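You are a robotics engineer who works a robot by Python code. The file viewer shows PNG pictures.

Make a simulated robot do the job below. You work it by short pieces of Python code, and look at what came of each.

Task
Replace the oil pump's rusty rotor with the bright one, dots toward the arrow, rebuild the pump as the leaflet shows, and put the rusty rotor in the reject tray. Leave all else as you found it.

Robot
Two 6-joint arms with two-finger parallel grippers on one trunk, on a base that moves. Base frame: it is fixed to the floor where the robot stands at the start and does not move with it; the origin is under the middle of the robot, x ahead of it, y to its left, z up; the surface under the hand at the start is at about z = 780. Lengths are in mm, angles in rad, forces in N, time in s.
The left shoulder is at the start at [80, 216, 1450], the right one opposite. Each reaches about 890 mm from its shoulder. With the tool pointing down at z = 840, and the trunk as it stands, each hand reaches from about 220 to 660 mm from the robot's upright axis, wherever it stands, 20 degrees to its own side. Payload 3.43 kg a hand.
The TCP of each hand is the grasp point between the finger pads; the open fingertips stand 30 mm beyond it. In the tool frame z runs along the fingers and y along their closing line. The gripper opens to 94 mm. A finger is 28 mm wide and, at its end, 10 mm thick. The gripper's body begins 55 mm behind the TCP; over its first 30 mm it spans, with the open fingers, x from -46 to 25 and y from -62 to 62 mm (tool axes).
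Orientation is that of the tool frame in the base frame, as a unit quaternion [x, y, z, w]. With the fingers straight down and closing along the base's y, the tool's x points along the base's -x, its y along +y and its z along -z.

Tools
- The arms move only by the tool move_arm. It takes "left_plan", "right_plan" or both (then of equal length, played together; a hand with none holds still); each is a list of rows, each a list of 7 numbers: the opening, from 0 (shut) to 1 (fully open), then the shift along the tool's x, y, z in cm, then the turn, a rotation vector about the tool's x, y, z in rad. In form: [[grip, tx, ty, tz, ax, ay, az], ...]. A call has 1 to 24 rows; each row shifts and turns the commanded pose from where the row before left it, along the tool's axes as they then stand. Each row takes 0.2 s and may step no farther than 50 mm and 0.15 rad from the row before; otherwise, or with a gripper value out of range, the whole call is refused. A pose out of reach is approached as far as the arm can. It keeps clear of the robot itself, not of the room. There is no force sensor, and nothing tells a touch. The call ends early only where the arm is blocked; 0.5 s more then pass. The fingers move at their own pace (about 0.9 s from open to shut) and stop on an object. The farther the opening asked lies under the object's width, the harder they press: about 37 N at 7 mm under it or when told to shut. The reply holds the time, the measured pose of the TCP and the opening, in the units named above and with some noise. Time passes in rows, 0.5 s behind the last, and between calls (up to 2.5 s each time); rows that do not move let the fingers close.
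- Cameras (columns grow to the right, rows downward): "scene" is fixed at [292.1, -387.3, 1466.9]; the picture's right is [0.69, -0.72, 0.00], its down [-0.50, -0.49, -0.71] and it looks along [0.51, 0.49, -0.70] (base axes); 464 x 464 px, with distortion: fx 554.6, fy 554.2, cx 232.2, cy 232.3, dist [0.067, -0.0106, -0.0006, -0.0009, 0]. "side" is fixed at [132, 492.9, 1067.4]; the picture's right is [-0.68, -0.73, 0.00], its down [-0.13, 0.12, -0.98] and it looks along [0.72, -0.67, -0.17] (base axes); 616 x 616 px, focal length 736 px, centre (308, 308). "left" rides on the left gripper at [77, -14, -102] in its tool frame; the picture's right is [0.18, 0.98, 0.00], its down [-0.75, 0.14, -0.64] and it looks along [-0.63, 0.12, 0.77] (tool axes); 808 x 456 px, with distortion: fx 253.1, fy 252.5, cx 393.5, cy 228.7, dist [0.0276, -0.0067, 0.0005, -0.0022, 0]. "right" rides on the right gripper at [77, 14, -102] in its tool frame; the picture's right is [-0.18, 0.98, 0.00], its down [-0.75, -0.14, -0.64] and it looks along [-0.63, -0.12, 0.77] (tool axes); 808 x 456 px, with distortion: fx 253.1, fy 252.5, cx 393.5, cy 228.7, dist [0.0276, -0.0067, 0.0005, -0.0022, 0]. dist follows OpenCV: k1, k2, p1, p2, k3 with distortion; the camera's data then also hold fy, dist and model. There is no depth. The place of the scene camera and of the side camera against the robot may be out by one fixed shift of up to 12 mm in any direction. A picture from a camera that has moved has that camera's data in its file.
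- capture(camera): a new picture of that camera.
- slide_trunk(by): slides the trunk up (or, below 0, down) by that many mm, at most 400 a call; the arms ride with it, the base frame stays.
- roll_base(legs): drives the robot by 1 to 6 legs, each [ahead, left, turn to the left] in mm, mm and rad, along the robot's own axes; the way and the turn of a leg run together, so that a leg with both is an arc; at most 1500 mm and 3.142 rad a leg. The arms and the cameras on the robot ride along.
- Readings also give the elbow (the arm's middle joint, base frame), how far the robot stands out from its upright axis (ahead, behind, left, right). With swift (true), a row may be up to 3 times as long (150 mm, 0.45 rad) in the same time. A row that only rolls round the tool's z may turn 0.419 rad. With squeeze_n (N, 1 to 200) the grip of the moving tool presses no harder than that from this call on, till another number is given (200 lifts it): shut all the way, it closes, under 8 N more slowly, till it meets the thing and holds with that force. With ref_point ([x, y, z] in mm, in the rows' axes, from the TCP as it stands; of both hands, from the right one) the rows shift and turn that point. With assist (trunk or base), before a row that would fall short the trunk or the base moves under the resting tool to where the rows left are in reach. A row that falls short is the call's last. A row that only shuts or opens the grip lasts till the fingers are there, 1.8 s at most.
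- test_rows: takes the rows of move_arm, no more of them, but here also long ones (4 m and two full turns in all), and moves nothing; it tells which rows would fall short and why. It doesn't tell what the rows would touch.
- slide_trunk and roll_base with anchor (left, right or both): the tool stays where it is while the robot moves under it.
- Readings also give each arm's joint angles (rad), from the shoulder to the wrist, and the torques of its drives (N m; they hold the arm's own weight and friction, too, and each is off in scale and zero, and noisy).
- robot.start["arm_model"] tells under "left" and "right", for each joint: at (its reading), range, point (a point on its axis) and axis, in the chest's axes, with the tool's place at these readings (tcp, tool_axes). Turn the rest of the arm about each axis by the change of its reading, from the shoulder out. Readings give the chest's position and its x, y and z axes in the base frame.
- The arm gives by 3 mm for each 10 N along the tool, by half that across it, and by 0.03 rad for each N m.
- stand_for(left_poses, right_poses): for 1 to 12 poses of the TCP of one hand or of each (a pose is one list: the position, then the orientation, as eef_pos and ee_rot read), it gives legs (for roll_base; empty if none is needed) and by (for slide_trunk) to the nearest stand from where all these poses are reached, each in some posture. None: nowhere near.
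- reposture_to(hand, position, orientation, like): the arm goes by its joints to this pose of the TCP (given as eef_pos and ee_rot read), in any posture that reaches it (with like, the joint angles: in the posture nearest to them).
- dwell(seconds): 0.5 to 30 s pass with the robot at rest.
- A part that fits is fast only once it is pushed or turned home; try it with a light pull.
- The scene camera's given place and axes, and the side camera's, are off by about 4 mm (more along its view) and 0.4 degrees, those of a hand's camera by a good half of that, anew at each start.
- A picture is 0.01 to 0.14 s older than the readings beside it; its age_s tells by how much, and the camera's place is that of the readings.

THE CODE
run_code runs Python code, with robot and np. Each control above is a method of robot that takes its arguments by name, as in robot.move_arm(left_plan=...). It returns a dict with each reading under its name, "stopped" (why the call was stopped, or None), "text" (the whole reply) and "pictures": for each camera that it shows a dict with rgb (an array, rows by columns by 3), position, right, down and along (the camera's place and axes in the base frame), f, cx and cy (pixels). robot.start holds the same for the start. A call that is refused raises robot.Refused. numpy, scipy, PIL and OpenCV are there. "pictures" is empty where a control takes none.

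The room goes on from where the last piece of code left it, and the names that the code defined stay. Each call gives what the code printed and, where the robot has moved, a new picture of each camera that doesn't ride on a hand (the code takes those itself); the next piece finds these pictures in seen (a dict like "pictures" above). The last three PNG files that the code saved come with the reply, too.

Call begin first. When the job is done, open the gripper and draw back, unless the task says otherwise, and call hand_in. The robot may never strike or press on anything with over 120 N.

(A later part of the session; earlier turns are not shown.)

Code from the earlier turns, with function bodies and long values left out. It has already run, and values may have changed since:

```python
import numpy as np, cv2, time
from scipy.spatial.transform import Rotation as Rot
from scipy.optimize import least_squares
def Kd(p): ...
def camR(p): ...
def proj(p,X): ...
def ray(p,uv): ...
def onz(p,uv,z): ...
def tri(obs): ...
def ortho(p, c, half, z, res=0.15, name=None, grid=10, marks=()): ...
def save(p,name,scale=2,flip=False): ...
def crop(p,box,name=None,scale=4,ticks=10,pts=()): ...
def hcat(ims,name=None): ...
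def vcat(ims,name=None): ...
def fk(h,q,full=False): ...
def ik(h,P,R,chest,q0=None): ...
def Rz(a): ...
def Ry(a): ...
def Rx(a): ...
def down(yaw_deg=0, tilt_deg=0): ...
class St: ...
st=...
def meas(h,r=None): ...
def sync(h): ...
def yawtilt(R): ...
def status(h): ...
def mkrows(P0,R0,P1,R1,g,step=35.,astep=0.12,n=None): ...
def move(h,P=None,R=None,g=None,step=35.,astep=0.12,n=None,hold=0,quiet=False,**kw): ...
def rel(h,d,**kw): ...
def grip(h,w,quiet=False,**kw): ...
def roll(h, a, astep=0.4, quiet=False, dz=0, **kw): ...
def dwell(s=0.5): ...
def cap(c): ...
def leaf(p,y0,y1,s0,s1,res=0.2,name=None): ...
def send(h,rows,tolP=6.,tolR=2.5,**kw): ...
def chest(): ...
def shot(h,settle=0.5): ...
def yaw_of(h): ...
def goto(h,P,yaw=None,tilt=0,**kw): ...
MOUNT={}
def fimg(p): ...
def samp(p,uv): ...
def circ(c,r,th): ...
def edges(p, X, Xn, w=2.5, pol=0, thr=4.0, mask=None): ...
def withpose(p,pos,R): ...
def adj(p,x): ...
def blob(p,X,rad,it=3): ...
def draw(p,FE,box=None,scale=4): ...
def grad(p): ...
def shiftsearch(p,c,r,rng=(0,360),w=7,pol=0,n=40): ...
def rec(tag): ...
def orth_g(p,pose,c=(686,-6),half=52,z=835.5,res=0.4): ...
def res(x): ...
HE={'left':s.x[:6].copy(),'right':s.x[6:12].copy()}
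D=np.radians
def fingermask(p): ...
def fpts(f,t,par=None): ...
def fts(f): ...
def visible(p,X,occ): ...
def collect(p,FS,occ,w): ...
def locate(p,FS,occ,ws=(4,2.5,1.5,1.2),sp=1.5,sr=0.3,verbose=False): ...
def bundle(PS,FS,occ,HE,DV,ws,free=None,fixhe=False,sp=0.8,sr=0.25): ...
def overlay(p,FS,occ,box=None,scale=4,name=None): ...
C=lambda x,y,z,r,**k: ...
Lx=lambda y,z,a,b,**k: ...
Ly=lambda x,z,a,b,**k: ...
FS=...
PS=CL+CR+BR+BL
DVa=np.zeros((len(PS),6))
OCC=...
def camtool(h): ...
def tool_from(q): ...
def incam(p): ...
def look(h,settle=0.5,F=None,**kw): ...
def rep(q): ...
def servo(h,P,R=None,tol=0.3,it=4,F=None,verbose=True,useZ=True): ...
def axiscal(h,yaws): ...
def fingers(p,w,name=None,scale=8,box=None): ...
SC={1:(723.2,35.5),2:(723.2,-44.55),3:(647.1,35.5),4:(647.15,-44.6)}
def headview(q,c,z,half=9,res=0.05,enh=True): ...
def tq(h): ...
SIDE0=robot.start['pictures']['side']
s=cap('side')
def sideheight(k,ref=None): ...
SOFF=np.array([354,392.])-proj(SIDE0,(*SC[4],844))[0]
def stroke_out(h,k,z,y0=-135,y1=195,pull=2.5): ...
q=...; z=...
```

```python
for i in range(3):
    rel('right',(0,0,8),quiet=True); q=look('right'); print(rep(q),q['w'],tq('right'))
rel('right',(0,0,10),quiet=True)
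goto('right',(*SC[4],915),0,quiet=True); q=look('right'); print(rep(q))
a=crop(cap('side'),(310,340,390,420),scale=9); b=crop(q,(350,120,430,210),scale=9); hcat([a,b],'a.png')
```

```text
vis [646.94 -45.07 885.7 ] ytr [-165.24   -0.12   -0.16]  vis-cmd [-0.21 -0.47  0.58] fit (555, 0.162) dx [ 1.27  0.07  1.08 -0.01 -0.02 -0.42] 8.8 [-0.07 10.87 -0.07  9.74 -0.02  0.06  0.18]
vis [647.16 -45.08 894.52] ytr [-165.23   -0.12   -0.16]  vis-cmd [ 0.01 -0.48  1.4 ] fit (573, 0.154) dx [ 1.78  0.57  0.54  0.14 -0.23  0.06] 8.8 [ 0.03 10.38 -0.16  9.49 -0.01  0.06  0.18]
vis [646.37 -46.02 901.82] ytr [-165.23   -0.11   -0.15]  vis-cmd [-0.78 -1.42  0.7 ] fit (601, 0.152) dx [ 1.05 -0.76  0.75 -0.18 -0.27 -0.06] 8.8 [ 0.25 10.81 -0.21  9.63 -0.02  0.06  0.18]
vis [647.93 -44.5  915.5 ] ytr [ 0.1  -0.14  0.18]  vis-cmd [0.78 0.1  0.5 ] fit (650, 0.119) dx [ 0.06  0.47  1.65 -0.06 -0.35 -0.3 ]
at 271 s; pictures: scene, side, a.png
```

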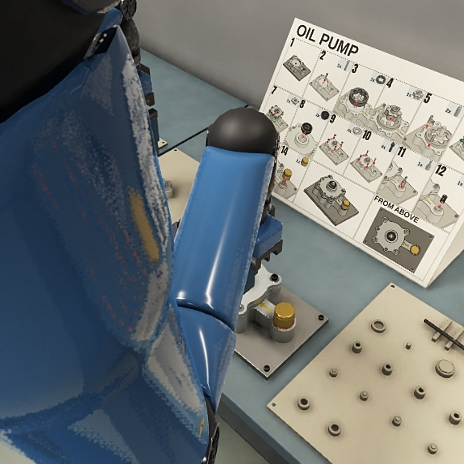

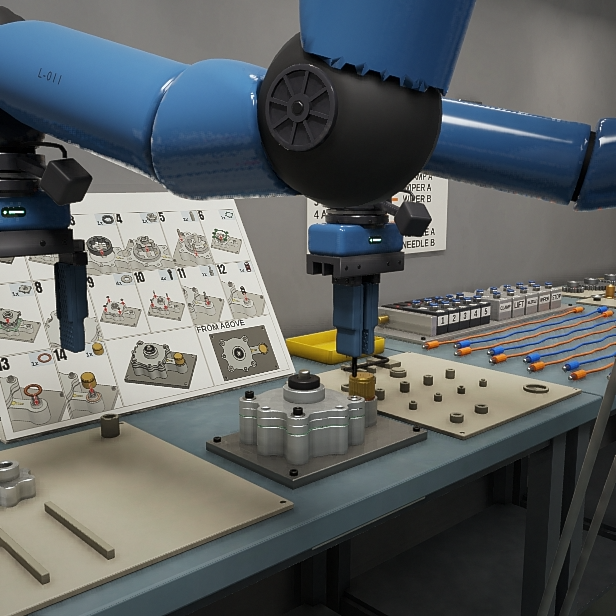

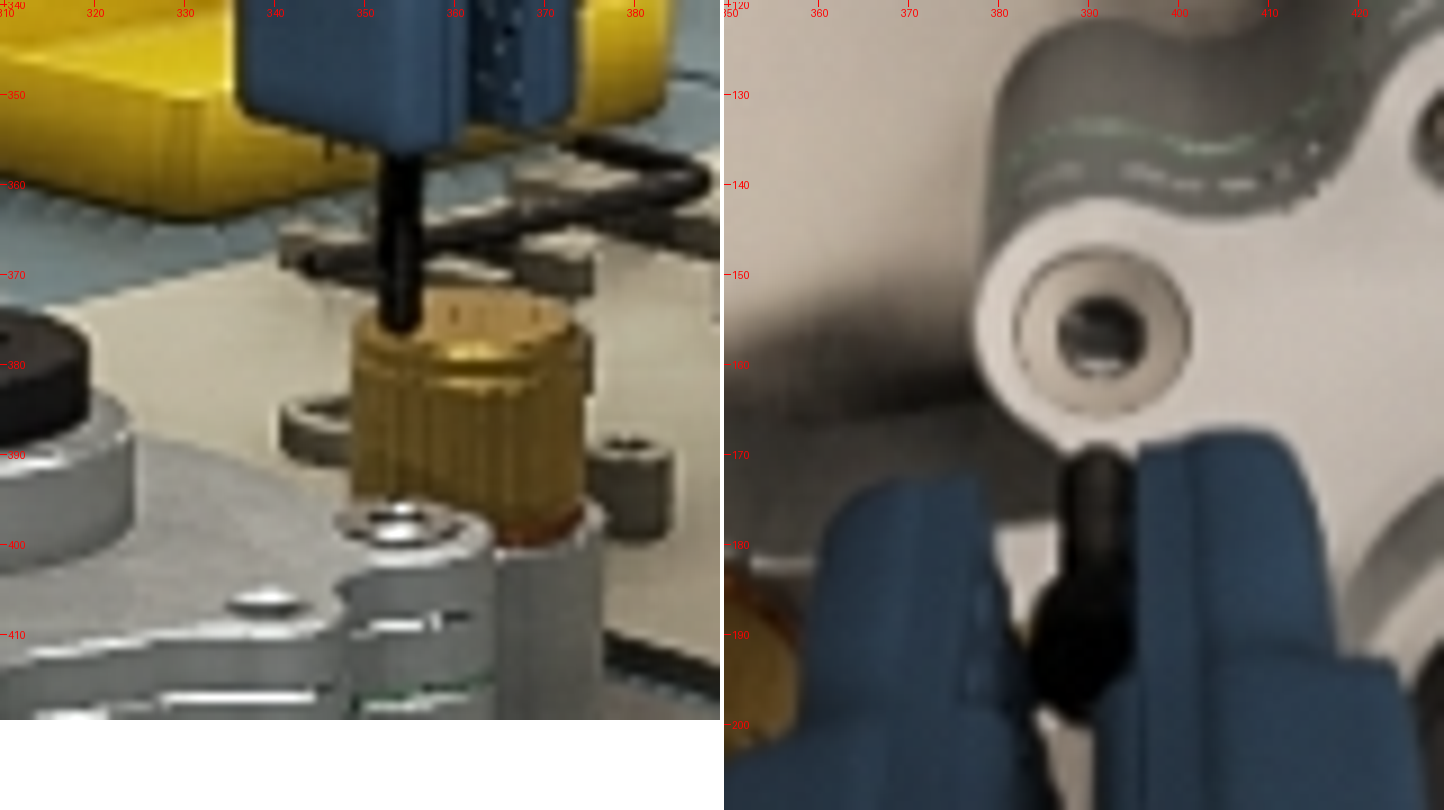

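```python
def toolview(p,z,half=10,res=0.04,c=(0,0),marks=()):
    # view of the plane z (tool frame) ; tool x up, tool y left
    return ortho(incam(p),c,half,z,res,grid=2 if half<13 else 5,marks=marks)
def fitcirc(q,c,r,rng=(0,360),w=2.,fixr=True,pol=0,thr=4,n=40,its=3):
    x=np.array([c[0],c[1],r],float); th=D(np.linspace(*rng,n,endpoint=False))
    for i in range(its):
        cc=(x[0],x[1],c[2]); uv,nn,ok,s=edges(q,circ(cc,x[2],th),circ(cc,x[2],th+0.01),w if i==0 else min(w,1.2),pol,thr)
        if ok.sum()<5: return None,0,9
        def res(y): return np.r_[((proj(q,circ((y[0],y[1],c[2]),y[2],th[ok]))-uv[ok])*nn[ok]).sum(1),(y[2]-r)*(50 if fixr else 0.05)]
        s=least_squares(res,x,loss='cauchy',f_scale=0.3); x=s.x
    return x,int(ok.sum()),float(np.median(np.abs(s.fun[:-1])))
goto('right',(700,-190,915),0,quiet=True)
T0=np.array([740.3,-189.75])
q=servo('right',(*T0,798+54+6),down(0))
print(fitcirc(incam(q),(0,0,54),2.5,(-100,100),fixr=False))
hcat([toolview(q,54,marks=[(0,0,2.5)]),ortho(q,T0,10,798,0.04,grid=2,marks=[(*T0,2.9)])],'a.png')
```

```text
servo right 3 err [-1.02  0.41 -0.27] eR 0.17 (281, 0.142)
(array([-0.27, -0.62,  3.04]), 31, 0.1255607203119603)
at 277 s; pictures: scene, side, a.png
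```

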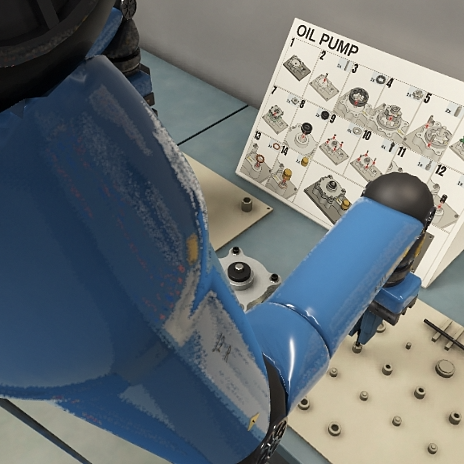

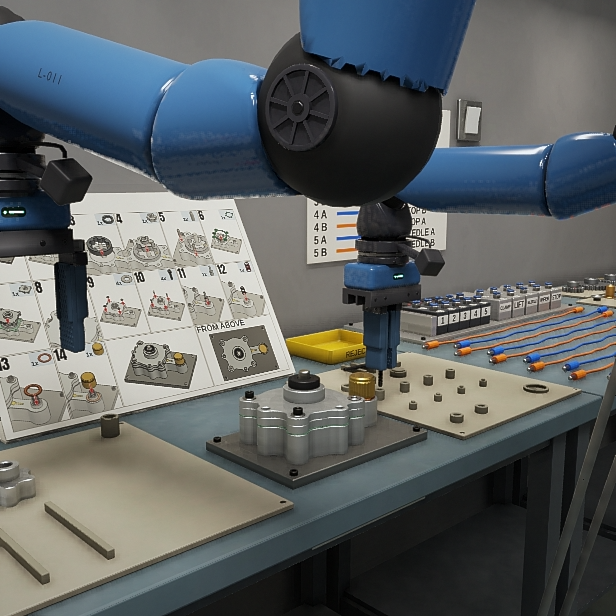

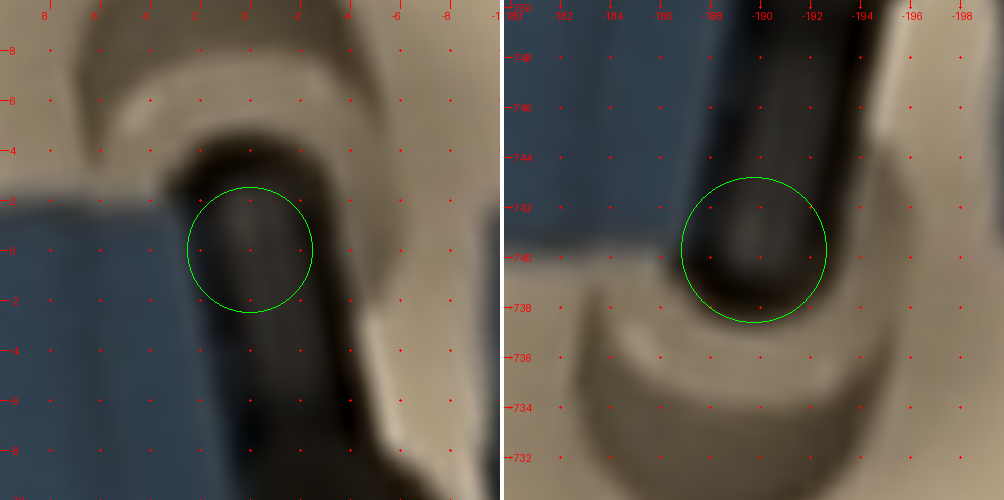

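```python
rel('right',(0,0,12),quiet=True)
q=look('right'); print(rep(q)); print(fitcirc(incam(q),(0,0,54),2.5,(-100,100),fixr=False))
prev=q['T'][0]
for d in [(0,0,0),(0.3,0,0),(0.3,0,0),(0.3,0,0),(0.3,0,0),(0.3,0,0),(-0.3,0,0),(-0.3,0,0),(-0.3,0,0),(-0.3,0,0),(0,0.3,0),(0,0.3,0),(0,0.3,0),(0,0.3,0),(0,-0.3,0),(0,-0.3,0),(0,-0.3,0),(0,-0.3,0),(0,0,-1),(0,0,-1),(0,0,-1),(0,0,-1),(0,0,-1),(0,0,5),(0,0,-5),(0,0,5),(0,0,-5)]:
    t0=st.last['clock']; rel('right',d,quiet=True); t1=st.last['clock']; q=look('right'); print(d,'dt %.1f'%(t1-t0),'moved',q['T'][0]-prev,'vis-cmd',q['T'][0]-q['cmd'][0],yawtilt(q['T'][1]),q['q'][[0,1,3,4,5]]*1000,chest()); prev=q['T'][0]
```

```text
vis [ 739.01 -188.59  869.34] ytr [ 0.12 -0.11  0.09]  vis-cmd [-1.29  1.16 -0.66] fit (295, 0.165) dx [-0.77 -0.33 -0.29 -0.38 -0.01 -0.14]
(array([-0.27, -0.51,  2.74]), 40, 0.06280354959965091)
(0, 0, 0) dt 0.3 moved [-0.02  0.01  0.03] vis-cmd [-1.31  1.17 -0.63] [ 0.12 -0.09  0.09] [ -140.   187.  1419.     3. -1609.] [ 241.5  -30.9 1450. ]
(0.3, 0, 0) dt 0.5 moved [ 0.86 -0.72 -0.33] vis-cmd [-0.75  0.44 -0.96] [ 0.13 -0.06  0.1 ] [ -138.   190.  1415.     3. -1607.] [ 241.5  -30.9 1450. ]
(0.3, 0, 0) dt 0.3 moved [-0.02 -0.   -0.06] vis-cmd [-1.07  0.44 -1.01] [ 0.13 -0.06  0.1 ] [ -138.   190.  1415.     3. -1607.] [ 241.6  -30.9 1450. ]
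(0.3, 0, 0) dt 0.3 moved [0.01 0.   0.  ] vis-cmd [-1.36  0.44 -1.01] [ 0.13 -0.06  0.1 ] [ -138.   190.  1415.     3. -1607.] [ 241.6  -30.9 1450. ]
(0.3, 0, 0) dt 0.7 moved [1.07 0.1  0.08] vis-cmd [-0.59  0.54 -0.93] [ 0.12 -0.06  0.09] [ -138.   192.  1410.     3. -1606.] [ 241.6  -30.9 1450. ]
(0.3, 0, 0) dt 0.2 moved [ 0.04 -0.02 -0.03] vis-cmd [-0.85  0.52 -0.96] [ 0.12 -0.07  0.09] [ -138.   192.  1410.     3. -1606.] [ 241.6  -30.9 1450. ]
(-0.3, 0, 0) dt 0.6 moved [-0.55 -0.69  0.67] vis-cmd [-1.1  -0.17 -0.28] [ 0.12 -0.09  0.1 ] [ -136.   190.  1415.     3. -1609.] [ 241.6  -30.9 1450. ]
(-0.3, 0, 0) dt 0.5 moved [-0.55  0.78 -0.29] vis-cmd [-1.35  0.6  -0.58] [ 0.11 -0.08  0.1 ] [ -138.   190.  1415.     3. -1607.] [ 241.6  -31.  1450. ]
(-0.3, 0, 0) dt 0.3 moved [-0. -0.  0.] vis-cmd [-1.05  0.6  -0.57] [ 0.11 -0.08  0.1 ] [ -138.   190.  1415.     3. -1607.] [ 241.6  -30.9 1450. ]
(-0.3, 0, 0) dt 0.3 moved [0.01 0.01 0.  ] vis-cmd [-0.74  0.61 -0.57] [ 0.11 -0.08  0.1 ] [ -138.   190.  1415.     3. -1607.] [ 241.6  -30.9 1450. ]
(0, 0.3, 0) dt 0.3 moved [ 0.   -0.01  0.01] vis-cmd [-0.74  0.3  -0.55] [ 0.11 -0.08  0.1 ] [ -138.   190.  1415.     3. -1607.] [ 241.6  -30.9 1450. ]
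(0, 0.3, 0) dt 0.3 moved [ 0.01  0.01 -0.01] vis-cmd [-0.72  0.01 -0.56] [ 0.11 -0.08  0.1 ] [ -138.   190.  1415.     3. -1607.] [ 241.6  -30.9 1450. ]
(0, 0.3, 0) dt 0.3 moved [-0.01 -0.01 -0.  ] vis-cmd [-0.73 -0.3  -0.56] [ 0.12 -0.09  0.1 ] [ -138.   190.  1415.     3. -1607.] [ 241.6  -30.9 1450. ]
(0, 0.3, 0) dt 0.4 moved [-0.5   0.72 -0.36] vis-cmd [-1.23  0.13 -0.93] [ 0.12 -0.09  0.11] [ -140.   188.  1417.     3. -1607.] [ 241.6  -31.  1450. ]
(0, -0.3, 0) dt 0.3 moved [ 0.02 -0.    0.01] vis-cmd [-1.22  0.42 -0.91] [ 0.12 -0.09  0.1 ] [ -140.   188.  1417.     3. -1607.] [ 241.6  -30.9 1450. ]
(0, -0.3, 0) dt 0.5 moved [ 0.89 -0.69  0.7 ] vis-cmd [-0.33  0.03 -0.21] [ 0.12 -0.08  0.1 ] [ -138.   190.  1415.     3. -1609.] [ 241.5  -30.9 1450. ]
(0, -0.3, 0) dt 0.3 moved [-0.01  0.   -0.02] vis-cmd [-0.34  0.33 -0.22] [ 0.12 -0.08  0.1 ] [ -138.   190.  1415.     3. -1609.] [ 241.6  -30.9 1450. ]
(0, -0.3, 0) dt 0.4 moved [-0.58 -0.67 -0.39] vis-cmd [-0.91 -0.04 -0.62] [ 0.12 -0.06  0.09] [ -136.   188.  1417.     3. -1607.] [ 241.6  -30.9 1450. ]
(0, 0, -1) dt 0.5 moved [ 0.25  0.01 -1.23] vis-cmd [-0.66 -0.03 -0.85] [ 0.13 -0.08  0.11] [ -136.   190.  1412.     3. -1604.] [ 241.5  -31.  1450. ]
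(0, 0, -1) dt 0.6 moved [ 0.24  0.04 -0.65] vis-cmd [-0.42  0.01 -0.5 ] [ 0.13 -0.09  0.1 ] [ -136.   190.  1408.     3. -1602.] [ 241.6  -30.9 1450. ]
(0, 0, -1) dt 0.6 moved [ 0.18  0.02 -0.29] vis-cmd [-0.23  0.04  0.21] [ 0.13 -0.08  0.11] [ -136.   192.  1407.     3. -1600.] [ 241.6  -30.9 1450. ]
(0, 0, -1) dt 0.4 moved [ 0.21  0.04 -1.3 ] vis-cmd [-0.02  0.08 -0.09] [ 0.11 -0.08  0.1 ] [ -136.   192.  1401.     3. -1595.] [ 241.5  -30.9 1450. ]
(0, 0, -1) dt 0.3 moved [-0.05 -0.02 -0.05] vis-cmd [-0.07  0.06  0.87] [ 0.11 -0.09  0.1 ] [ -136.   192.  1401.     3. -1595.] [ 241.6  -30.9 1450. ]
(0, 0, 5) dt 0.7 moved [-0.93  0.45  4.04] vis-cmd [-1.    0.51 -0.09] [ 0.12 -0.12  0.09] [ -138.   188.  1419.     3. -1609.] [ 241.6  -30.9 1450. ]
(0, 0, -5) dt 0.6 moved [ 0.02 -0.59 -4.59] vis-cmd [-0.98 -0.09  0.32] [ 0.13 -0.07  0.11] [ -136.   190.  1403.     3. -1595.] [ 241.6  -31.  1450. ]
(0, 0, 5) dt 0.4 moved [0.12 0.08 4.6 ] vis-cmd [-0.86 -0.01 -0.08] [ 0.13 -0.1   0.1 ] [ -136.   188.  1419.     3. -1609.] [ 241.6  -31.  1450. ]
(0, 0, -5) dt 0.7 moved [ 0.13 -0.6  -5.01] vis-cmd [-0.74 -0.61 -0.09] [ 0.13 -0.08  0.1 ] [ -134.   190.  1401.     3. -1593.] [ 241.6  -30.9 1450. ]
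at 303 s; pictures: scene, side
```

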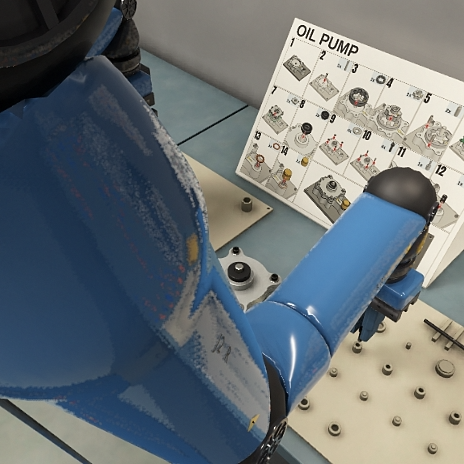

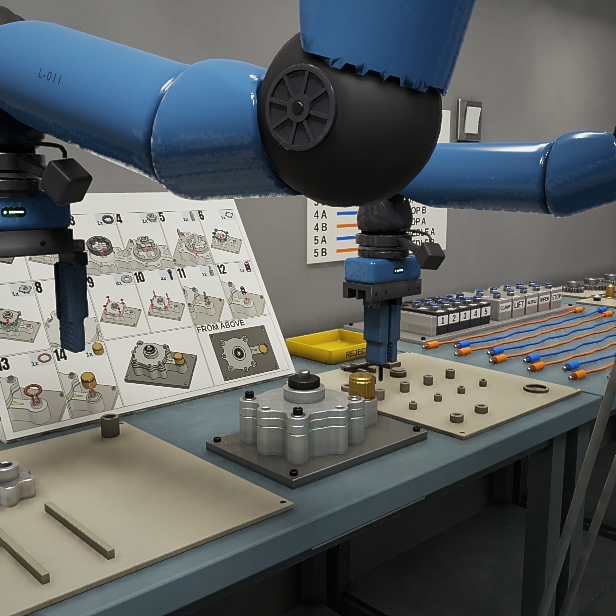

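```python
MOUNT['right']=(np.array([77.15,14.5,-102.4]),MOUNT['right'][1])
lib7=r'''
def servo(h,P,R=None,tol=0.35,tolz=0.7,it=10,F=None,off=(0,0,0),verbose=True,rot=True):
    # bring the tool-frame point off to P
    P=np.array(P,float); R=st.cmd[h][1] if R is None else R; off=np.array(off,float)
    Pt=P-R@off
    move(h,Pt,R,quiet=True)
    for i in range(it):
        q=look(h,F=F); Pv,Rv=q['T']; e=Pv+Rv@off-P; q['err']=e
        eR=np.degrees(Rot.from_matrix(Rv@R.T).magnitude())
        if np.abs(e).max()>5 or eR>1.5: print('odd',rep(q)); raise RuntimeError('odd locate')
        if (np.hypot(*e[:2])<tol*(1+0.06*i) and abs(e[2])<tolz and eR<0.45) or i==it-1: break
        g=0.9 if i==0 else 0.55
        st.cmd[h]=(Pt+g*e,Rv if (eR>0.3 and rot) else R); move(h,Pt,R,quiet=True)
    if verbose: print('servo',h,i,'err',e,'eR %.2f'%eR,q['fit'])
    return q
def tq(h): return np.array(st.last[h+'_joint torques'])
def descend(h,dist,step=1.5,lag=1.6,off=(0,0,0),F=None,verbose=True,ref=None):
    # go down by steps; stop when the tool lags behind its aim
    off=np.array(off,float); z0=st.cmd[h][0][2]; n=int(np.ceil(dist/step-1e-9)); blocked=False
    for i in range(n):
        rel(h,(0,0,-dist/n),quiet=True); q=look(h,F=F); Pv,Rv=q['T']; l=Pv[2]-st.cmd[h][0][2]
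        if verbose: print('  aim %.1f pt %s lag %.2f w %.1f'%(st.cmd[h][0][2],Pv+Rv@off,l,q['w']),tq(h)[[0,1,3,4,5,6]])
        if l>lag: blocked=True; break
    return blocked,q
'''
open('lib7.py','w').write(lib7); exec(lib7)
off=(-0.27,-0.26,54)
q=servo('right',(*T0,799.5),down(0),off=off)
b,q=descend('right',6,1.5,off=off)
crop(q,(350,130,430,210),'a.png',scale=9)
```

```text
servo right 6 err [-0.34  0.03 -0.03] eR 0.22 (271, 0.128)
  aim 852.0 pt [ 740.81 -190.37  797.63] lag -0.37 w 8.8 [-0.03 12.45  9.55 -0.01  0.03  0.16]
  aim 850.5 pt [ 740.96 -190.32  796.28] lag -0.22 w 8.8 [ 0.2  12.73  9.54 -0.03  0.04  0.17]
  aim 849.0 pt [ 741.   -190.24  793.99] lag -1.01 w 8.8 [ 0.27 12.57  9.71 -0.03  0.08  0.17]
  aim 847.5 pt [ 739.83 -190.14  792.63] lag -0.86 w 8.8 [ 0.13 12.45  9.52  0.01 -0.04  0.15]
at 314 s; pictures: scene, side, a.png
```

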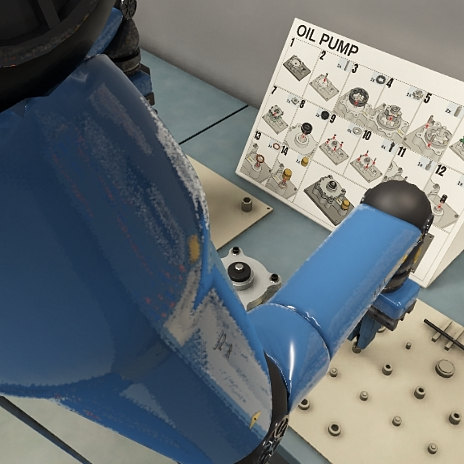

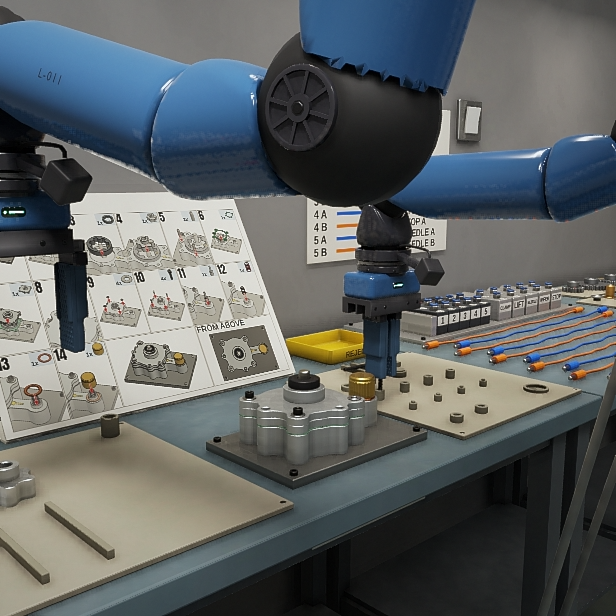

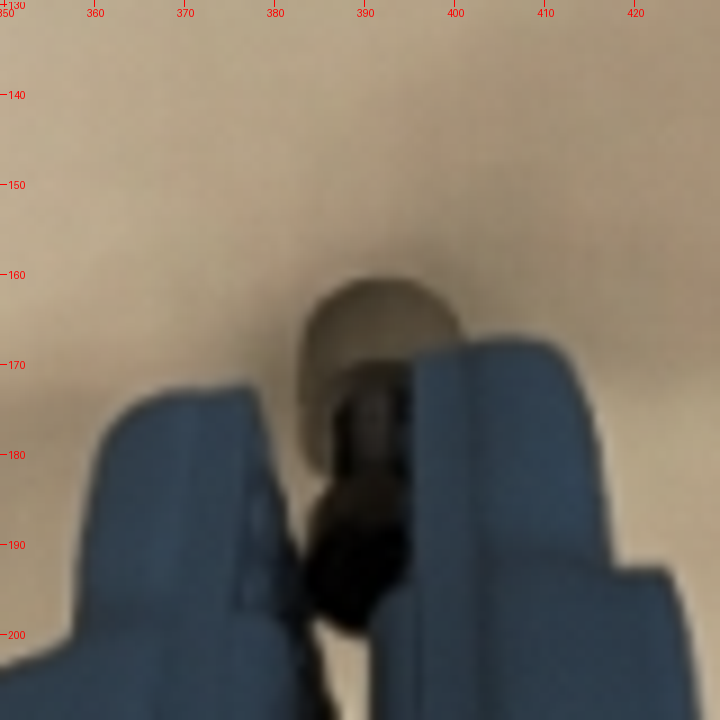

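```python
b,q=descend('right',12,1.5,off=off,lag=0.9)
grip('right',22,quiet=True); rel('right',(0,0,25),quiet=True); q=look('right')
hcat([crop(q,(350,120,430,200),scale=9),crop(cap('side'),(350,345,430,425),scale=9)],'a.png')
```

```text
aim 846.0 pt [ 740.   -190.14  791.3 ] lag -0.70 w 8.8 [ 0.29 12.18  9.69 -0.01 -0.01  0.18]
  aim 844.5 pt [ 740.18 -190.12  789.96] lag -0.54 w 8.8 [ 0.24 12.47  9.46  0.02  0.    0.17]
  aim 843.0 pt [ 740.37 -190.07  788.21] lag -0.79 w 8.8 [ 0.13 12.5   9.4   0.01  0.01  0.16]
  aim 841.5 pt [ 740.13 -190.34  786.83] lag -0.67 w 8.8 [ 0.27 12.69  9.17 -0.06  0.01  0.18]
  aim 840.0 pt [ 740.18 -190.32  786.82] lag 0.82 w 8.8 [ 0.   11.6   8.48  0.02  0.19  0.14]
  aim 838.5 pt [ 740.27 -190.3   786.8 ] lag 2.30 w 8.8 [ 0.05 11.01  8.11  0.05  0.27  0.17]
at 321 s; pictures: scene, side, a.png
```

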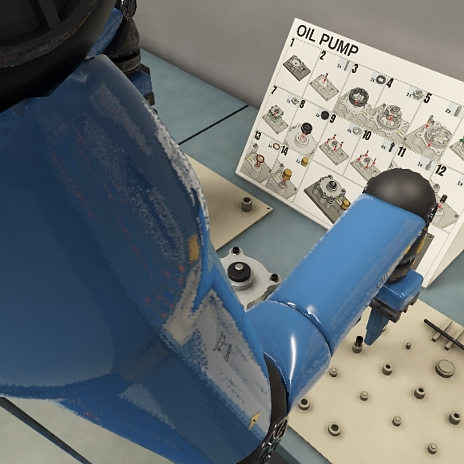

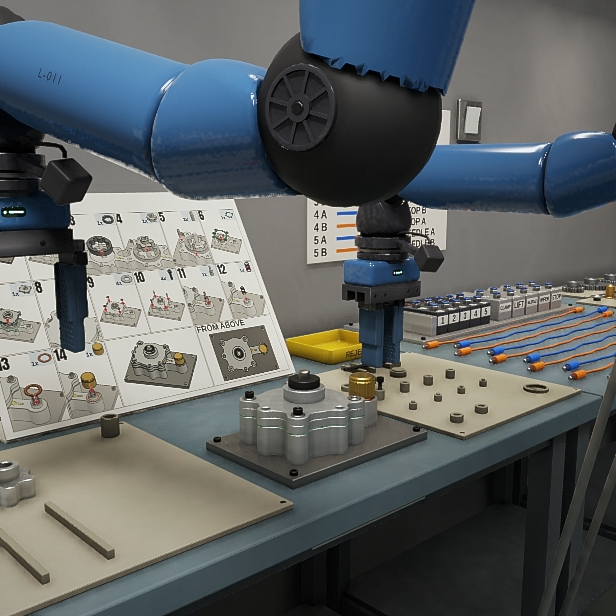

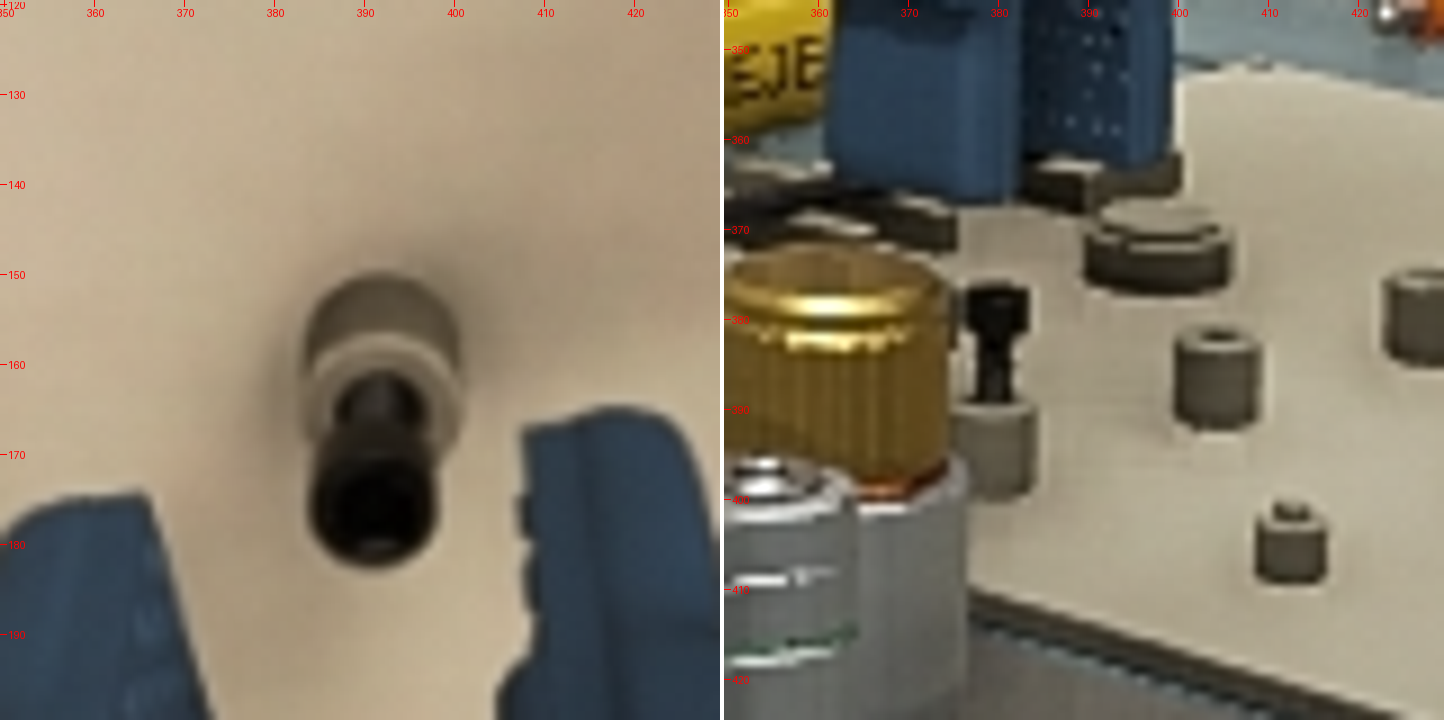

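```python
FS.pop('h4',None); FS0=dict(FS)
TUBE={i:FS['t%d'%i]['par'][:2].copy() for i in range(4)}
FS.pop('t0',None)
def yawlims(h,m=2.88):
    q1=st.last[h+'_joint angles'][0]
    return (np.degrees(-q1-m),np.degrees(-q1+m)) if h=='right' else (np.degrees(q1-m),np.degrees(q1+m))
def unscrew(k,h='right'):
    FS.pop('h%d'%k,None)
    P=st.cmd[h][0]; goto(h,(P[0],P[1],max(P[2],915)),quiet=True); grip(h,20,quiet=True)
    goto(h,(*SC[k],915),0,quiet=True); y0,y1=yawlims(h); goto(h,(*SC[k],915),y0,quiet=True)
    servo(h,(*SC[k],882),down(y0),tol=0.6,verbose=False)
    z=870.4; turns=0
    for i in range(7):
        goto(h,(*SC[k],z),y0,quiet=True)
        servo(h,(*SC[k],z),down(y0),tol=0.45,tolz=0.5,verbose=False)
        grip(h,0,quiet=True); q0=look(h); tt=[]
        if i==0:
            for j in range(4): roll(h,-D(3),quiet=True); tt.append(tq(h)[6])
            print('first torques',tt)
        a=y1-yaw_of(h); roll(h,-D(a),dz=-a/360,quiet=True); q1=look(h); turns+=(y1-y0)/360
        up=0
        if i>=3:
            rel(h,(0,0,2.5),quiet=True); q2=look(h); up=q2['T'][0][2]-q1['T'][0][2]
        print('screw',k,'turns %.2f w %.1f z0 %.2f z1 %.2f pull-> %.2f'%(turns,q0['w'],q0['T'][0][2],q1['T'][0][2],up))
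        if up>1.5: break
        if i>=3: rel(h,(0,0,-2.5),quiet=True)
        grip(h,20,quiet=True); z+=(y1-y0)/360
    else: raise RuntimeError('not free')
    for j in range(3):
        rel(h,(0,0,8),quiet=True); q=look(h)
        if q['T'][0][2]-st.cmd[h][0][2]<-2.5: raise RuntimeError('stuck')
    goto(h,(*SC[k],930),quiet=True); goto(h,(*SC[k],930),0,quiet=True)
    return look(h)
q=unscrew(1)
print(fitcirc(incam(q),(0,0,54),2.5,(-100,100),fixr=False))
hcat([crop(q,(350,110,430,210),scale=8),crop(cap('side'),(210,320,310,420),scale=8)],'a.png')
```

```text
first torques [np.float64(0.22), np.float64(0.15), np.float64(0.12), np.float64(0.09)]
screw 1 turns 0.92 w 8.0 z0 870.11 z1 870.97 pull-> 0.00
screw 1 turns 1.83 w 8.4 z0 871.73 z1 872.60 pull-> 0.00
screw 1 turns 2.75 w 7.5 z0 872.86 z1 873.86 pull-> 0.00
screw 1 turns 3.67 w 8.8 z0 872.70 z1 873.70 pull-> 0.09
screw 1 turns 4.58 w 7.7 z0 874.71 z1 876.10 pull-> 2.89
(array([ 0.58, -0.24,  2.55]), 40, 0.08546769078265323)
at 407 s; pictures: scene, side, a.png
```

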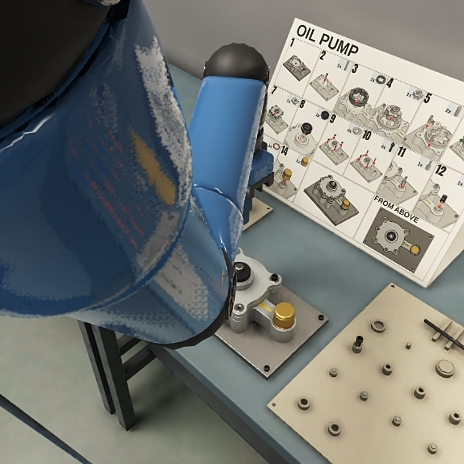

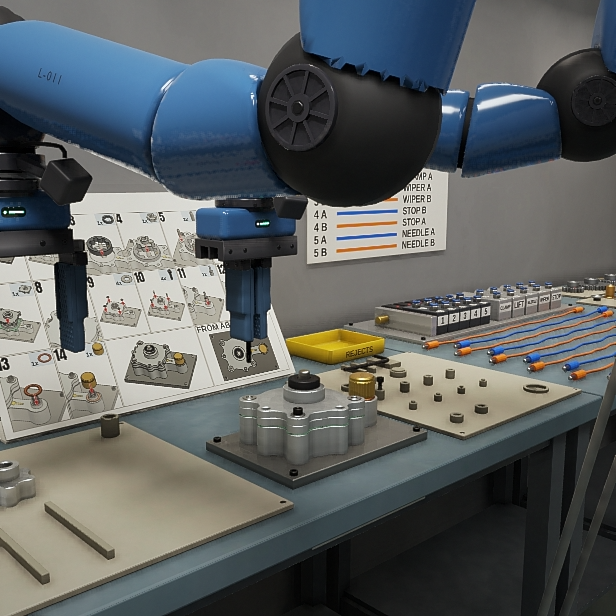

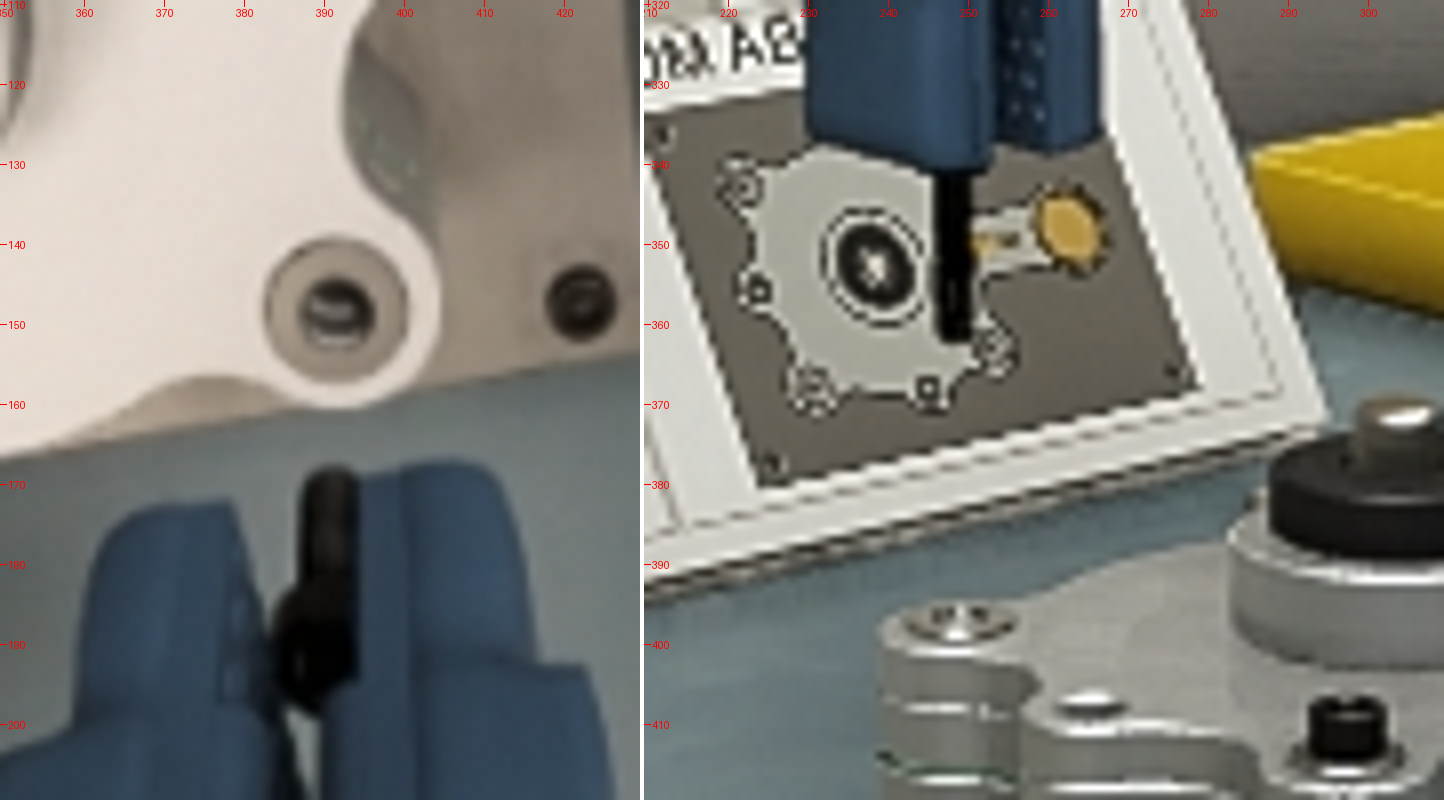

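```python
def tipoff(q,L):
    x,n,m=fitcirc(incam(q),(0,0,L),2.6,(-100,100),fixr=True)
    print('tip',x,n,round(m,2)); 
    assert x is not None and np.hypot(x[0],x[1])<2 and m<0.3
    return np.array([x[0],x[1],L])
def stow(i,L,h='right'):
    goto(h,(st.cmd[h][0][0],-150,930),0,quiet=True); goto(h,(*TUBE[i],885),0,quiet=True)
    q=look(h); off=tipoff(q,L)
    servo(h,(*TUBE[i],806),down(0),off=off,tol=0.6,verbose=False); FS.pop('t%d'%i,None)
    for tr in range(4):
        servo(h,(*TUBE[i],799),down(0),off=off)
        b,q=descend(h,4.5,1.5,off=off,verbose=False)
        if not b: break
        print('blocked',rep(q)); rel(h,(0,0,5),quiet=True)
    else: raise RuntimeError('no entry')
    rel(h,(0,0,-5),quiet=True)
    b,q=descend(h,6,1.0,off=off,lag=1.2,verbose=False); print('bottom',b,q['T'][0]+q['T'][1]@off)
    grip(h,22,quiet=True); rel(h,(0,0,35),quiet=True); return look(h)
q=stow(1,55.1); a=crop(q,(330,110,480,200),scale=6)
q=unscrew(2); hcat([a,crop(q,(350,110,430,200),scale=6)],'a.png')
```

```text
tip [-0.1  -0.37  2.6 ] 40 0.05
servo right 5 err [ 0.07 -0.27  0.07] eR 0.17 (165, 0.127)
bottom True [ 740.61 -240.37  786.91]
first torques [np.float64(0.14), np.float64(0.2), np.float64(0.19), np.float64(0.24)]
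screw 2 turns 0.92 w 8.3 z0 870.14 z1 871.11 pull-> 0.00
screw 2 turns 1.83 w 8.6 z0 871.07 z1 872.04 pull-> 0.00
screw 2 turns 2.75 w 7.4 z0 872.09 z1 873.09 pull-> 0.00
screw 2 turns 3.67 w 8.8 z0 872.74 z1 873.80 pull-> 0.03
screw 2 turns 4.58 w 7.5 z0 874.56 z1 876.00 pull-> 2.63
at 508 s; pictures: scene, side, a.png
```

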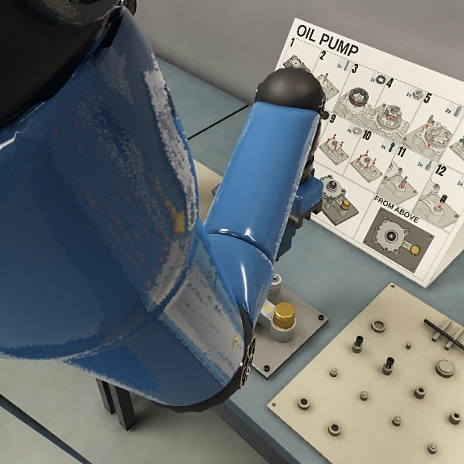

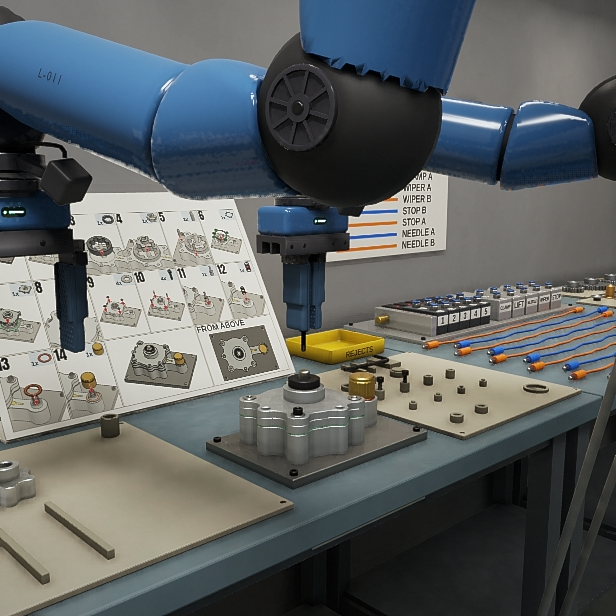

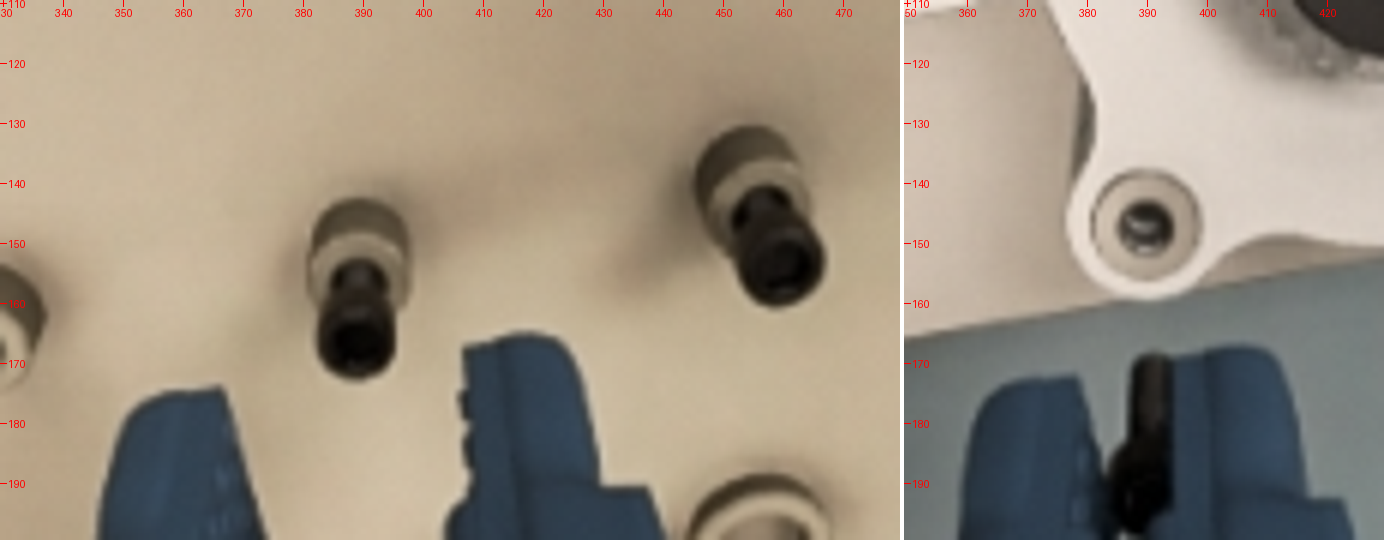

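```python
A=[adj(p,HE[p['hand']]+DVa[i]) for i,p in enumerate(PS)]
vcat([hcat([ortho(A[i],(685.3,-239.7),11,z,0.055,grid=2) for i in (26,27,31,32)]) for z in (794,797)],'a.png')
hcat([ortho(A[i],(625,-377),24,788,0.1,grid=5) for i in (26,34,35)],'b.png')
hcat([ortho(A[i],(795,-240),(20,70),792,0.17,grid=10) for i in (28,30)],'c.png')
```

```text
at 508 s; pictures: a.png, b.png, c.png
```

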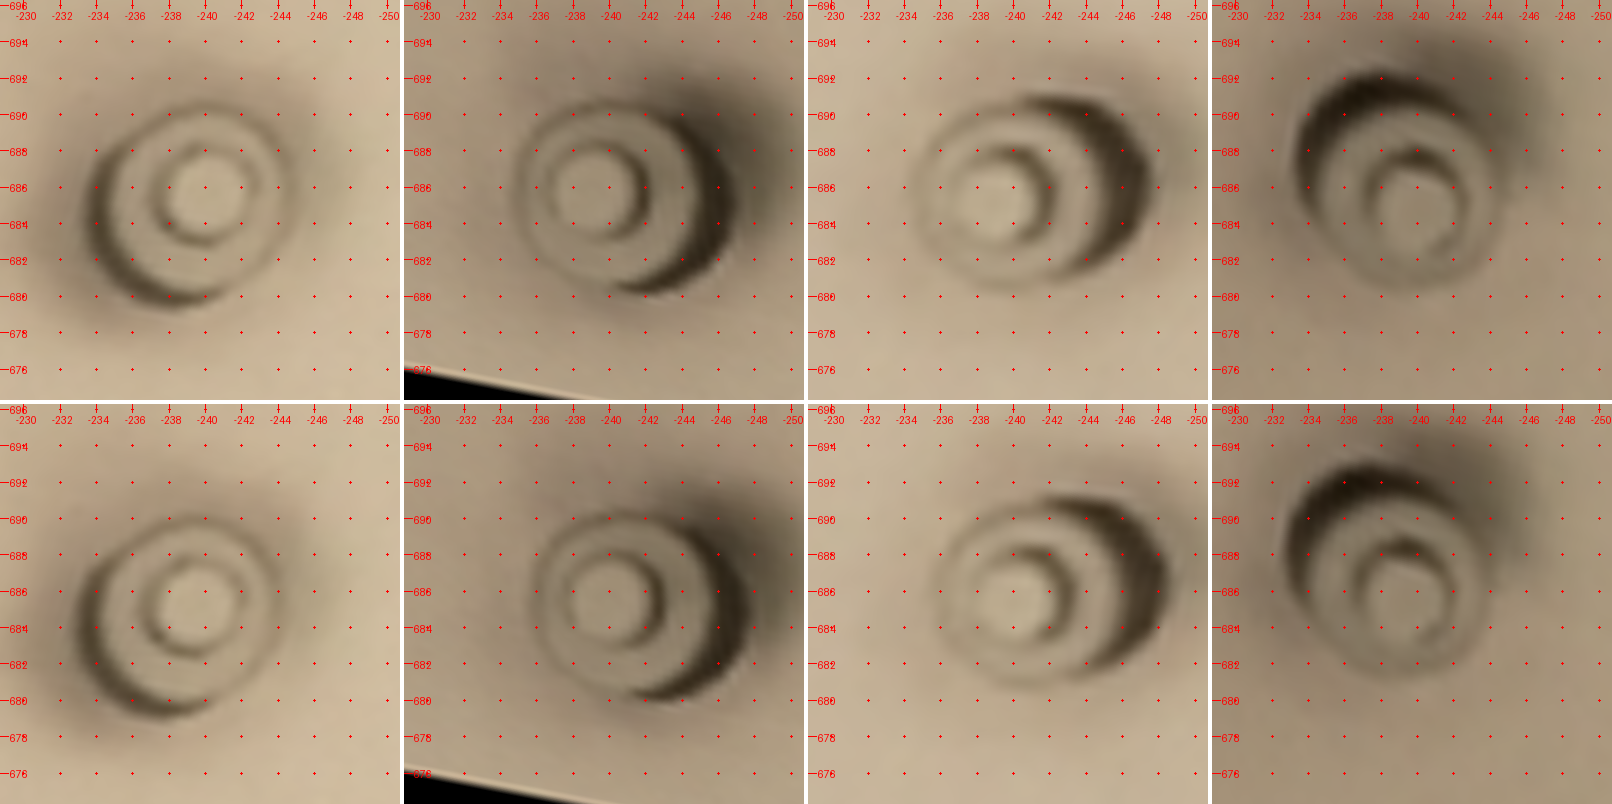

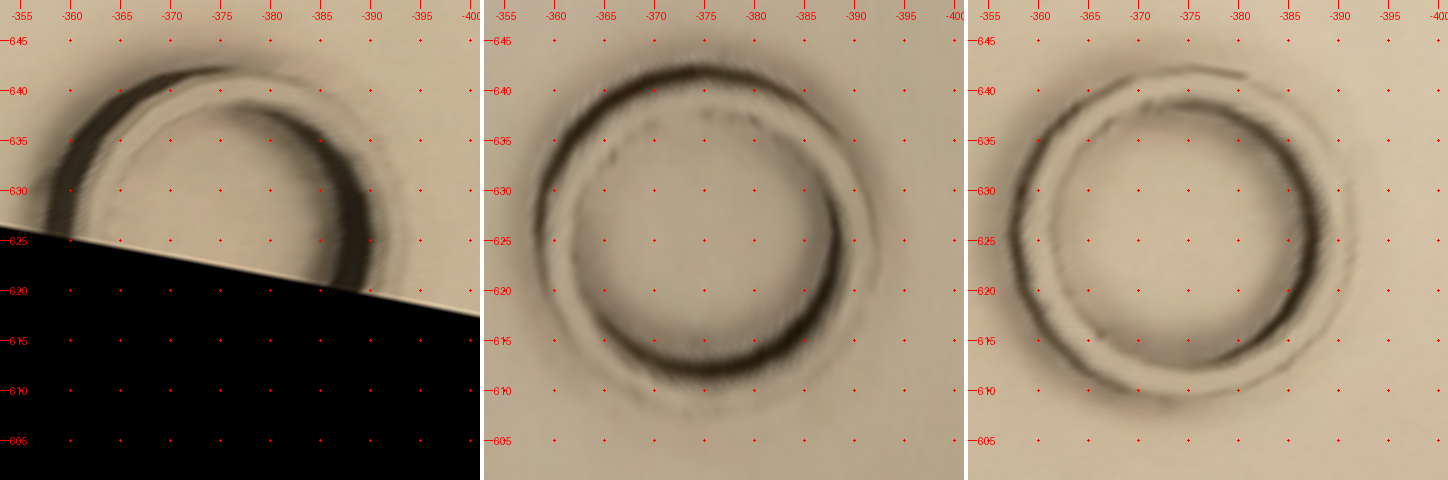

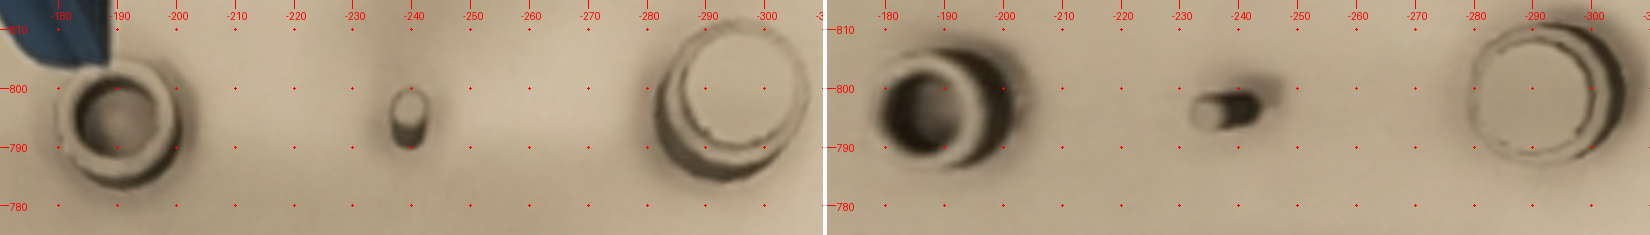

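```python
NEW={}
for i in range(4): NEW['p%d'%i]=C(685.3,-189.75-49.95*i,794,4.9,thr=3.)
NEW['ri']=C(625.3,-374.7,789,13.3,thr=6.); NEW['pl']=C(795.2,-189.7,792,7.0); NEW['ped']=C(798,-292.7,794,12,thr=3.)
FA=dict(FS0); FA.update(NEW)
sel=[i for i in range(len(PS)) if i>=13 and PS[i]['hand']=='right']
DVs=DVa[sel].copy(); HEs={k:v.copy() for k,v in HE.items()}
bundle([PS[i] for i in sel],FA,OCC,HEs,DVs,(1.2,1.0,0.8),free=list(NEW),fixhe=True)
for k in NEW:
    if k!='ped': FS[k]=FA[k]
q=stow(2,55.0); a=crop(q,(330,110,480,200),scale=6)
q=unscrew(3); hcat([a,crop(q,(350,110,430,200),scale=6)],'a.png')
```

```text
p0       [ 685.38 -189.67  793.77    5.28] 321 0.15
p1       [ 685.39 -239.63  793.88    5.26] 338 0.20
p2       [ 685.29 -289.79  793.68    5.18] 275 0.22
p3       [ 685.5  -339.7   793.73    5.27] 250 0.19
ri       [ 625.56 -374.35  789.64   13.48] 169 0.21
pl       [ 795.25 -189.73  791.81    6.93] 419 0.16
ped      [ 797.6  -292.86  794.93   12.12] 353 0.32
HE {'left': array([ 0.65, -2.43,  1.33, -0.41, -0.14,  0.32]), 'right': array([ 1.  , -1.98, -2.83, -0.5 ,  0.46, -0.17])} DV std [0.73 0.73 0.67 0.12 0.13 0.16]
tip [-0.39 -0.36  2.6 ] 40 0.07
servo right 0 err [ 0.13 -0.26 -0.57] eR 0.16 (253, 0.137)
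bottom True [ 741.13 -290.36  786.62]
first torques [np.float64(0.11), np.float64(0.11), np.float64(0.08), np.float64(0.08)]
screw 3 turns 0.92 w 8.1 z0 870.10 z1 871.18 pull-> 0.00
screw 3 turns 1.83 w 8.6 z0 871.25 z1 872.15 pull-> 0.00
screw 3 turns 2.75 w 7.5 z0 872.18 z1 873.09 pull-> 0.00
screw 3 turns 3.67 w 8.9 z0 872.71 z1 873.79 pull-> 0.01
screw 3 turns 4.58 w 7.8 z0 874.24 z1 875.67 pull-> 2.82
at 604 s; pictures: scene, side, a.png
```

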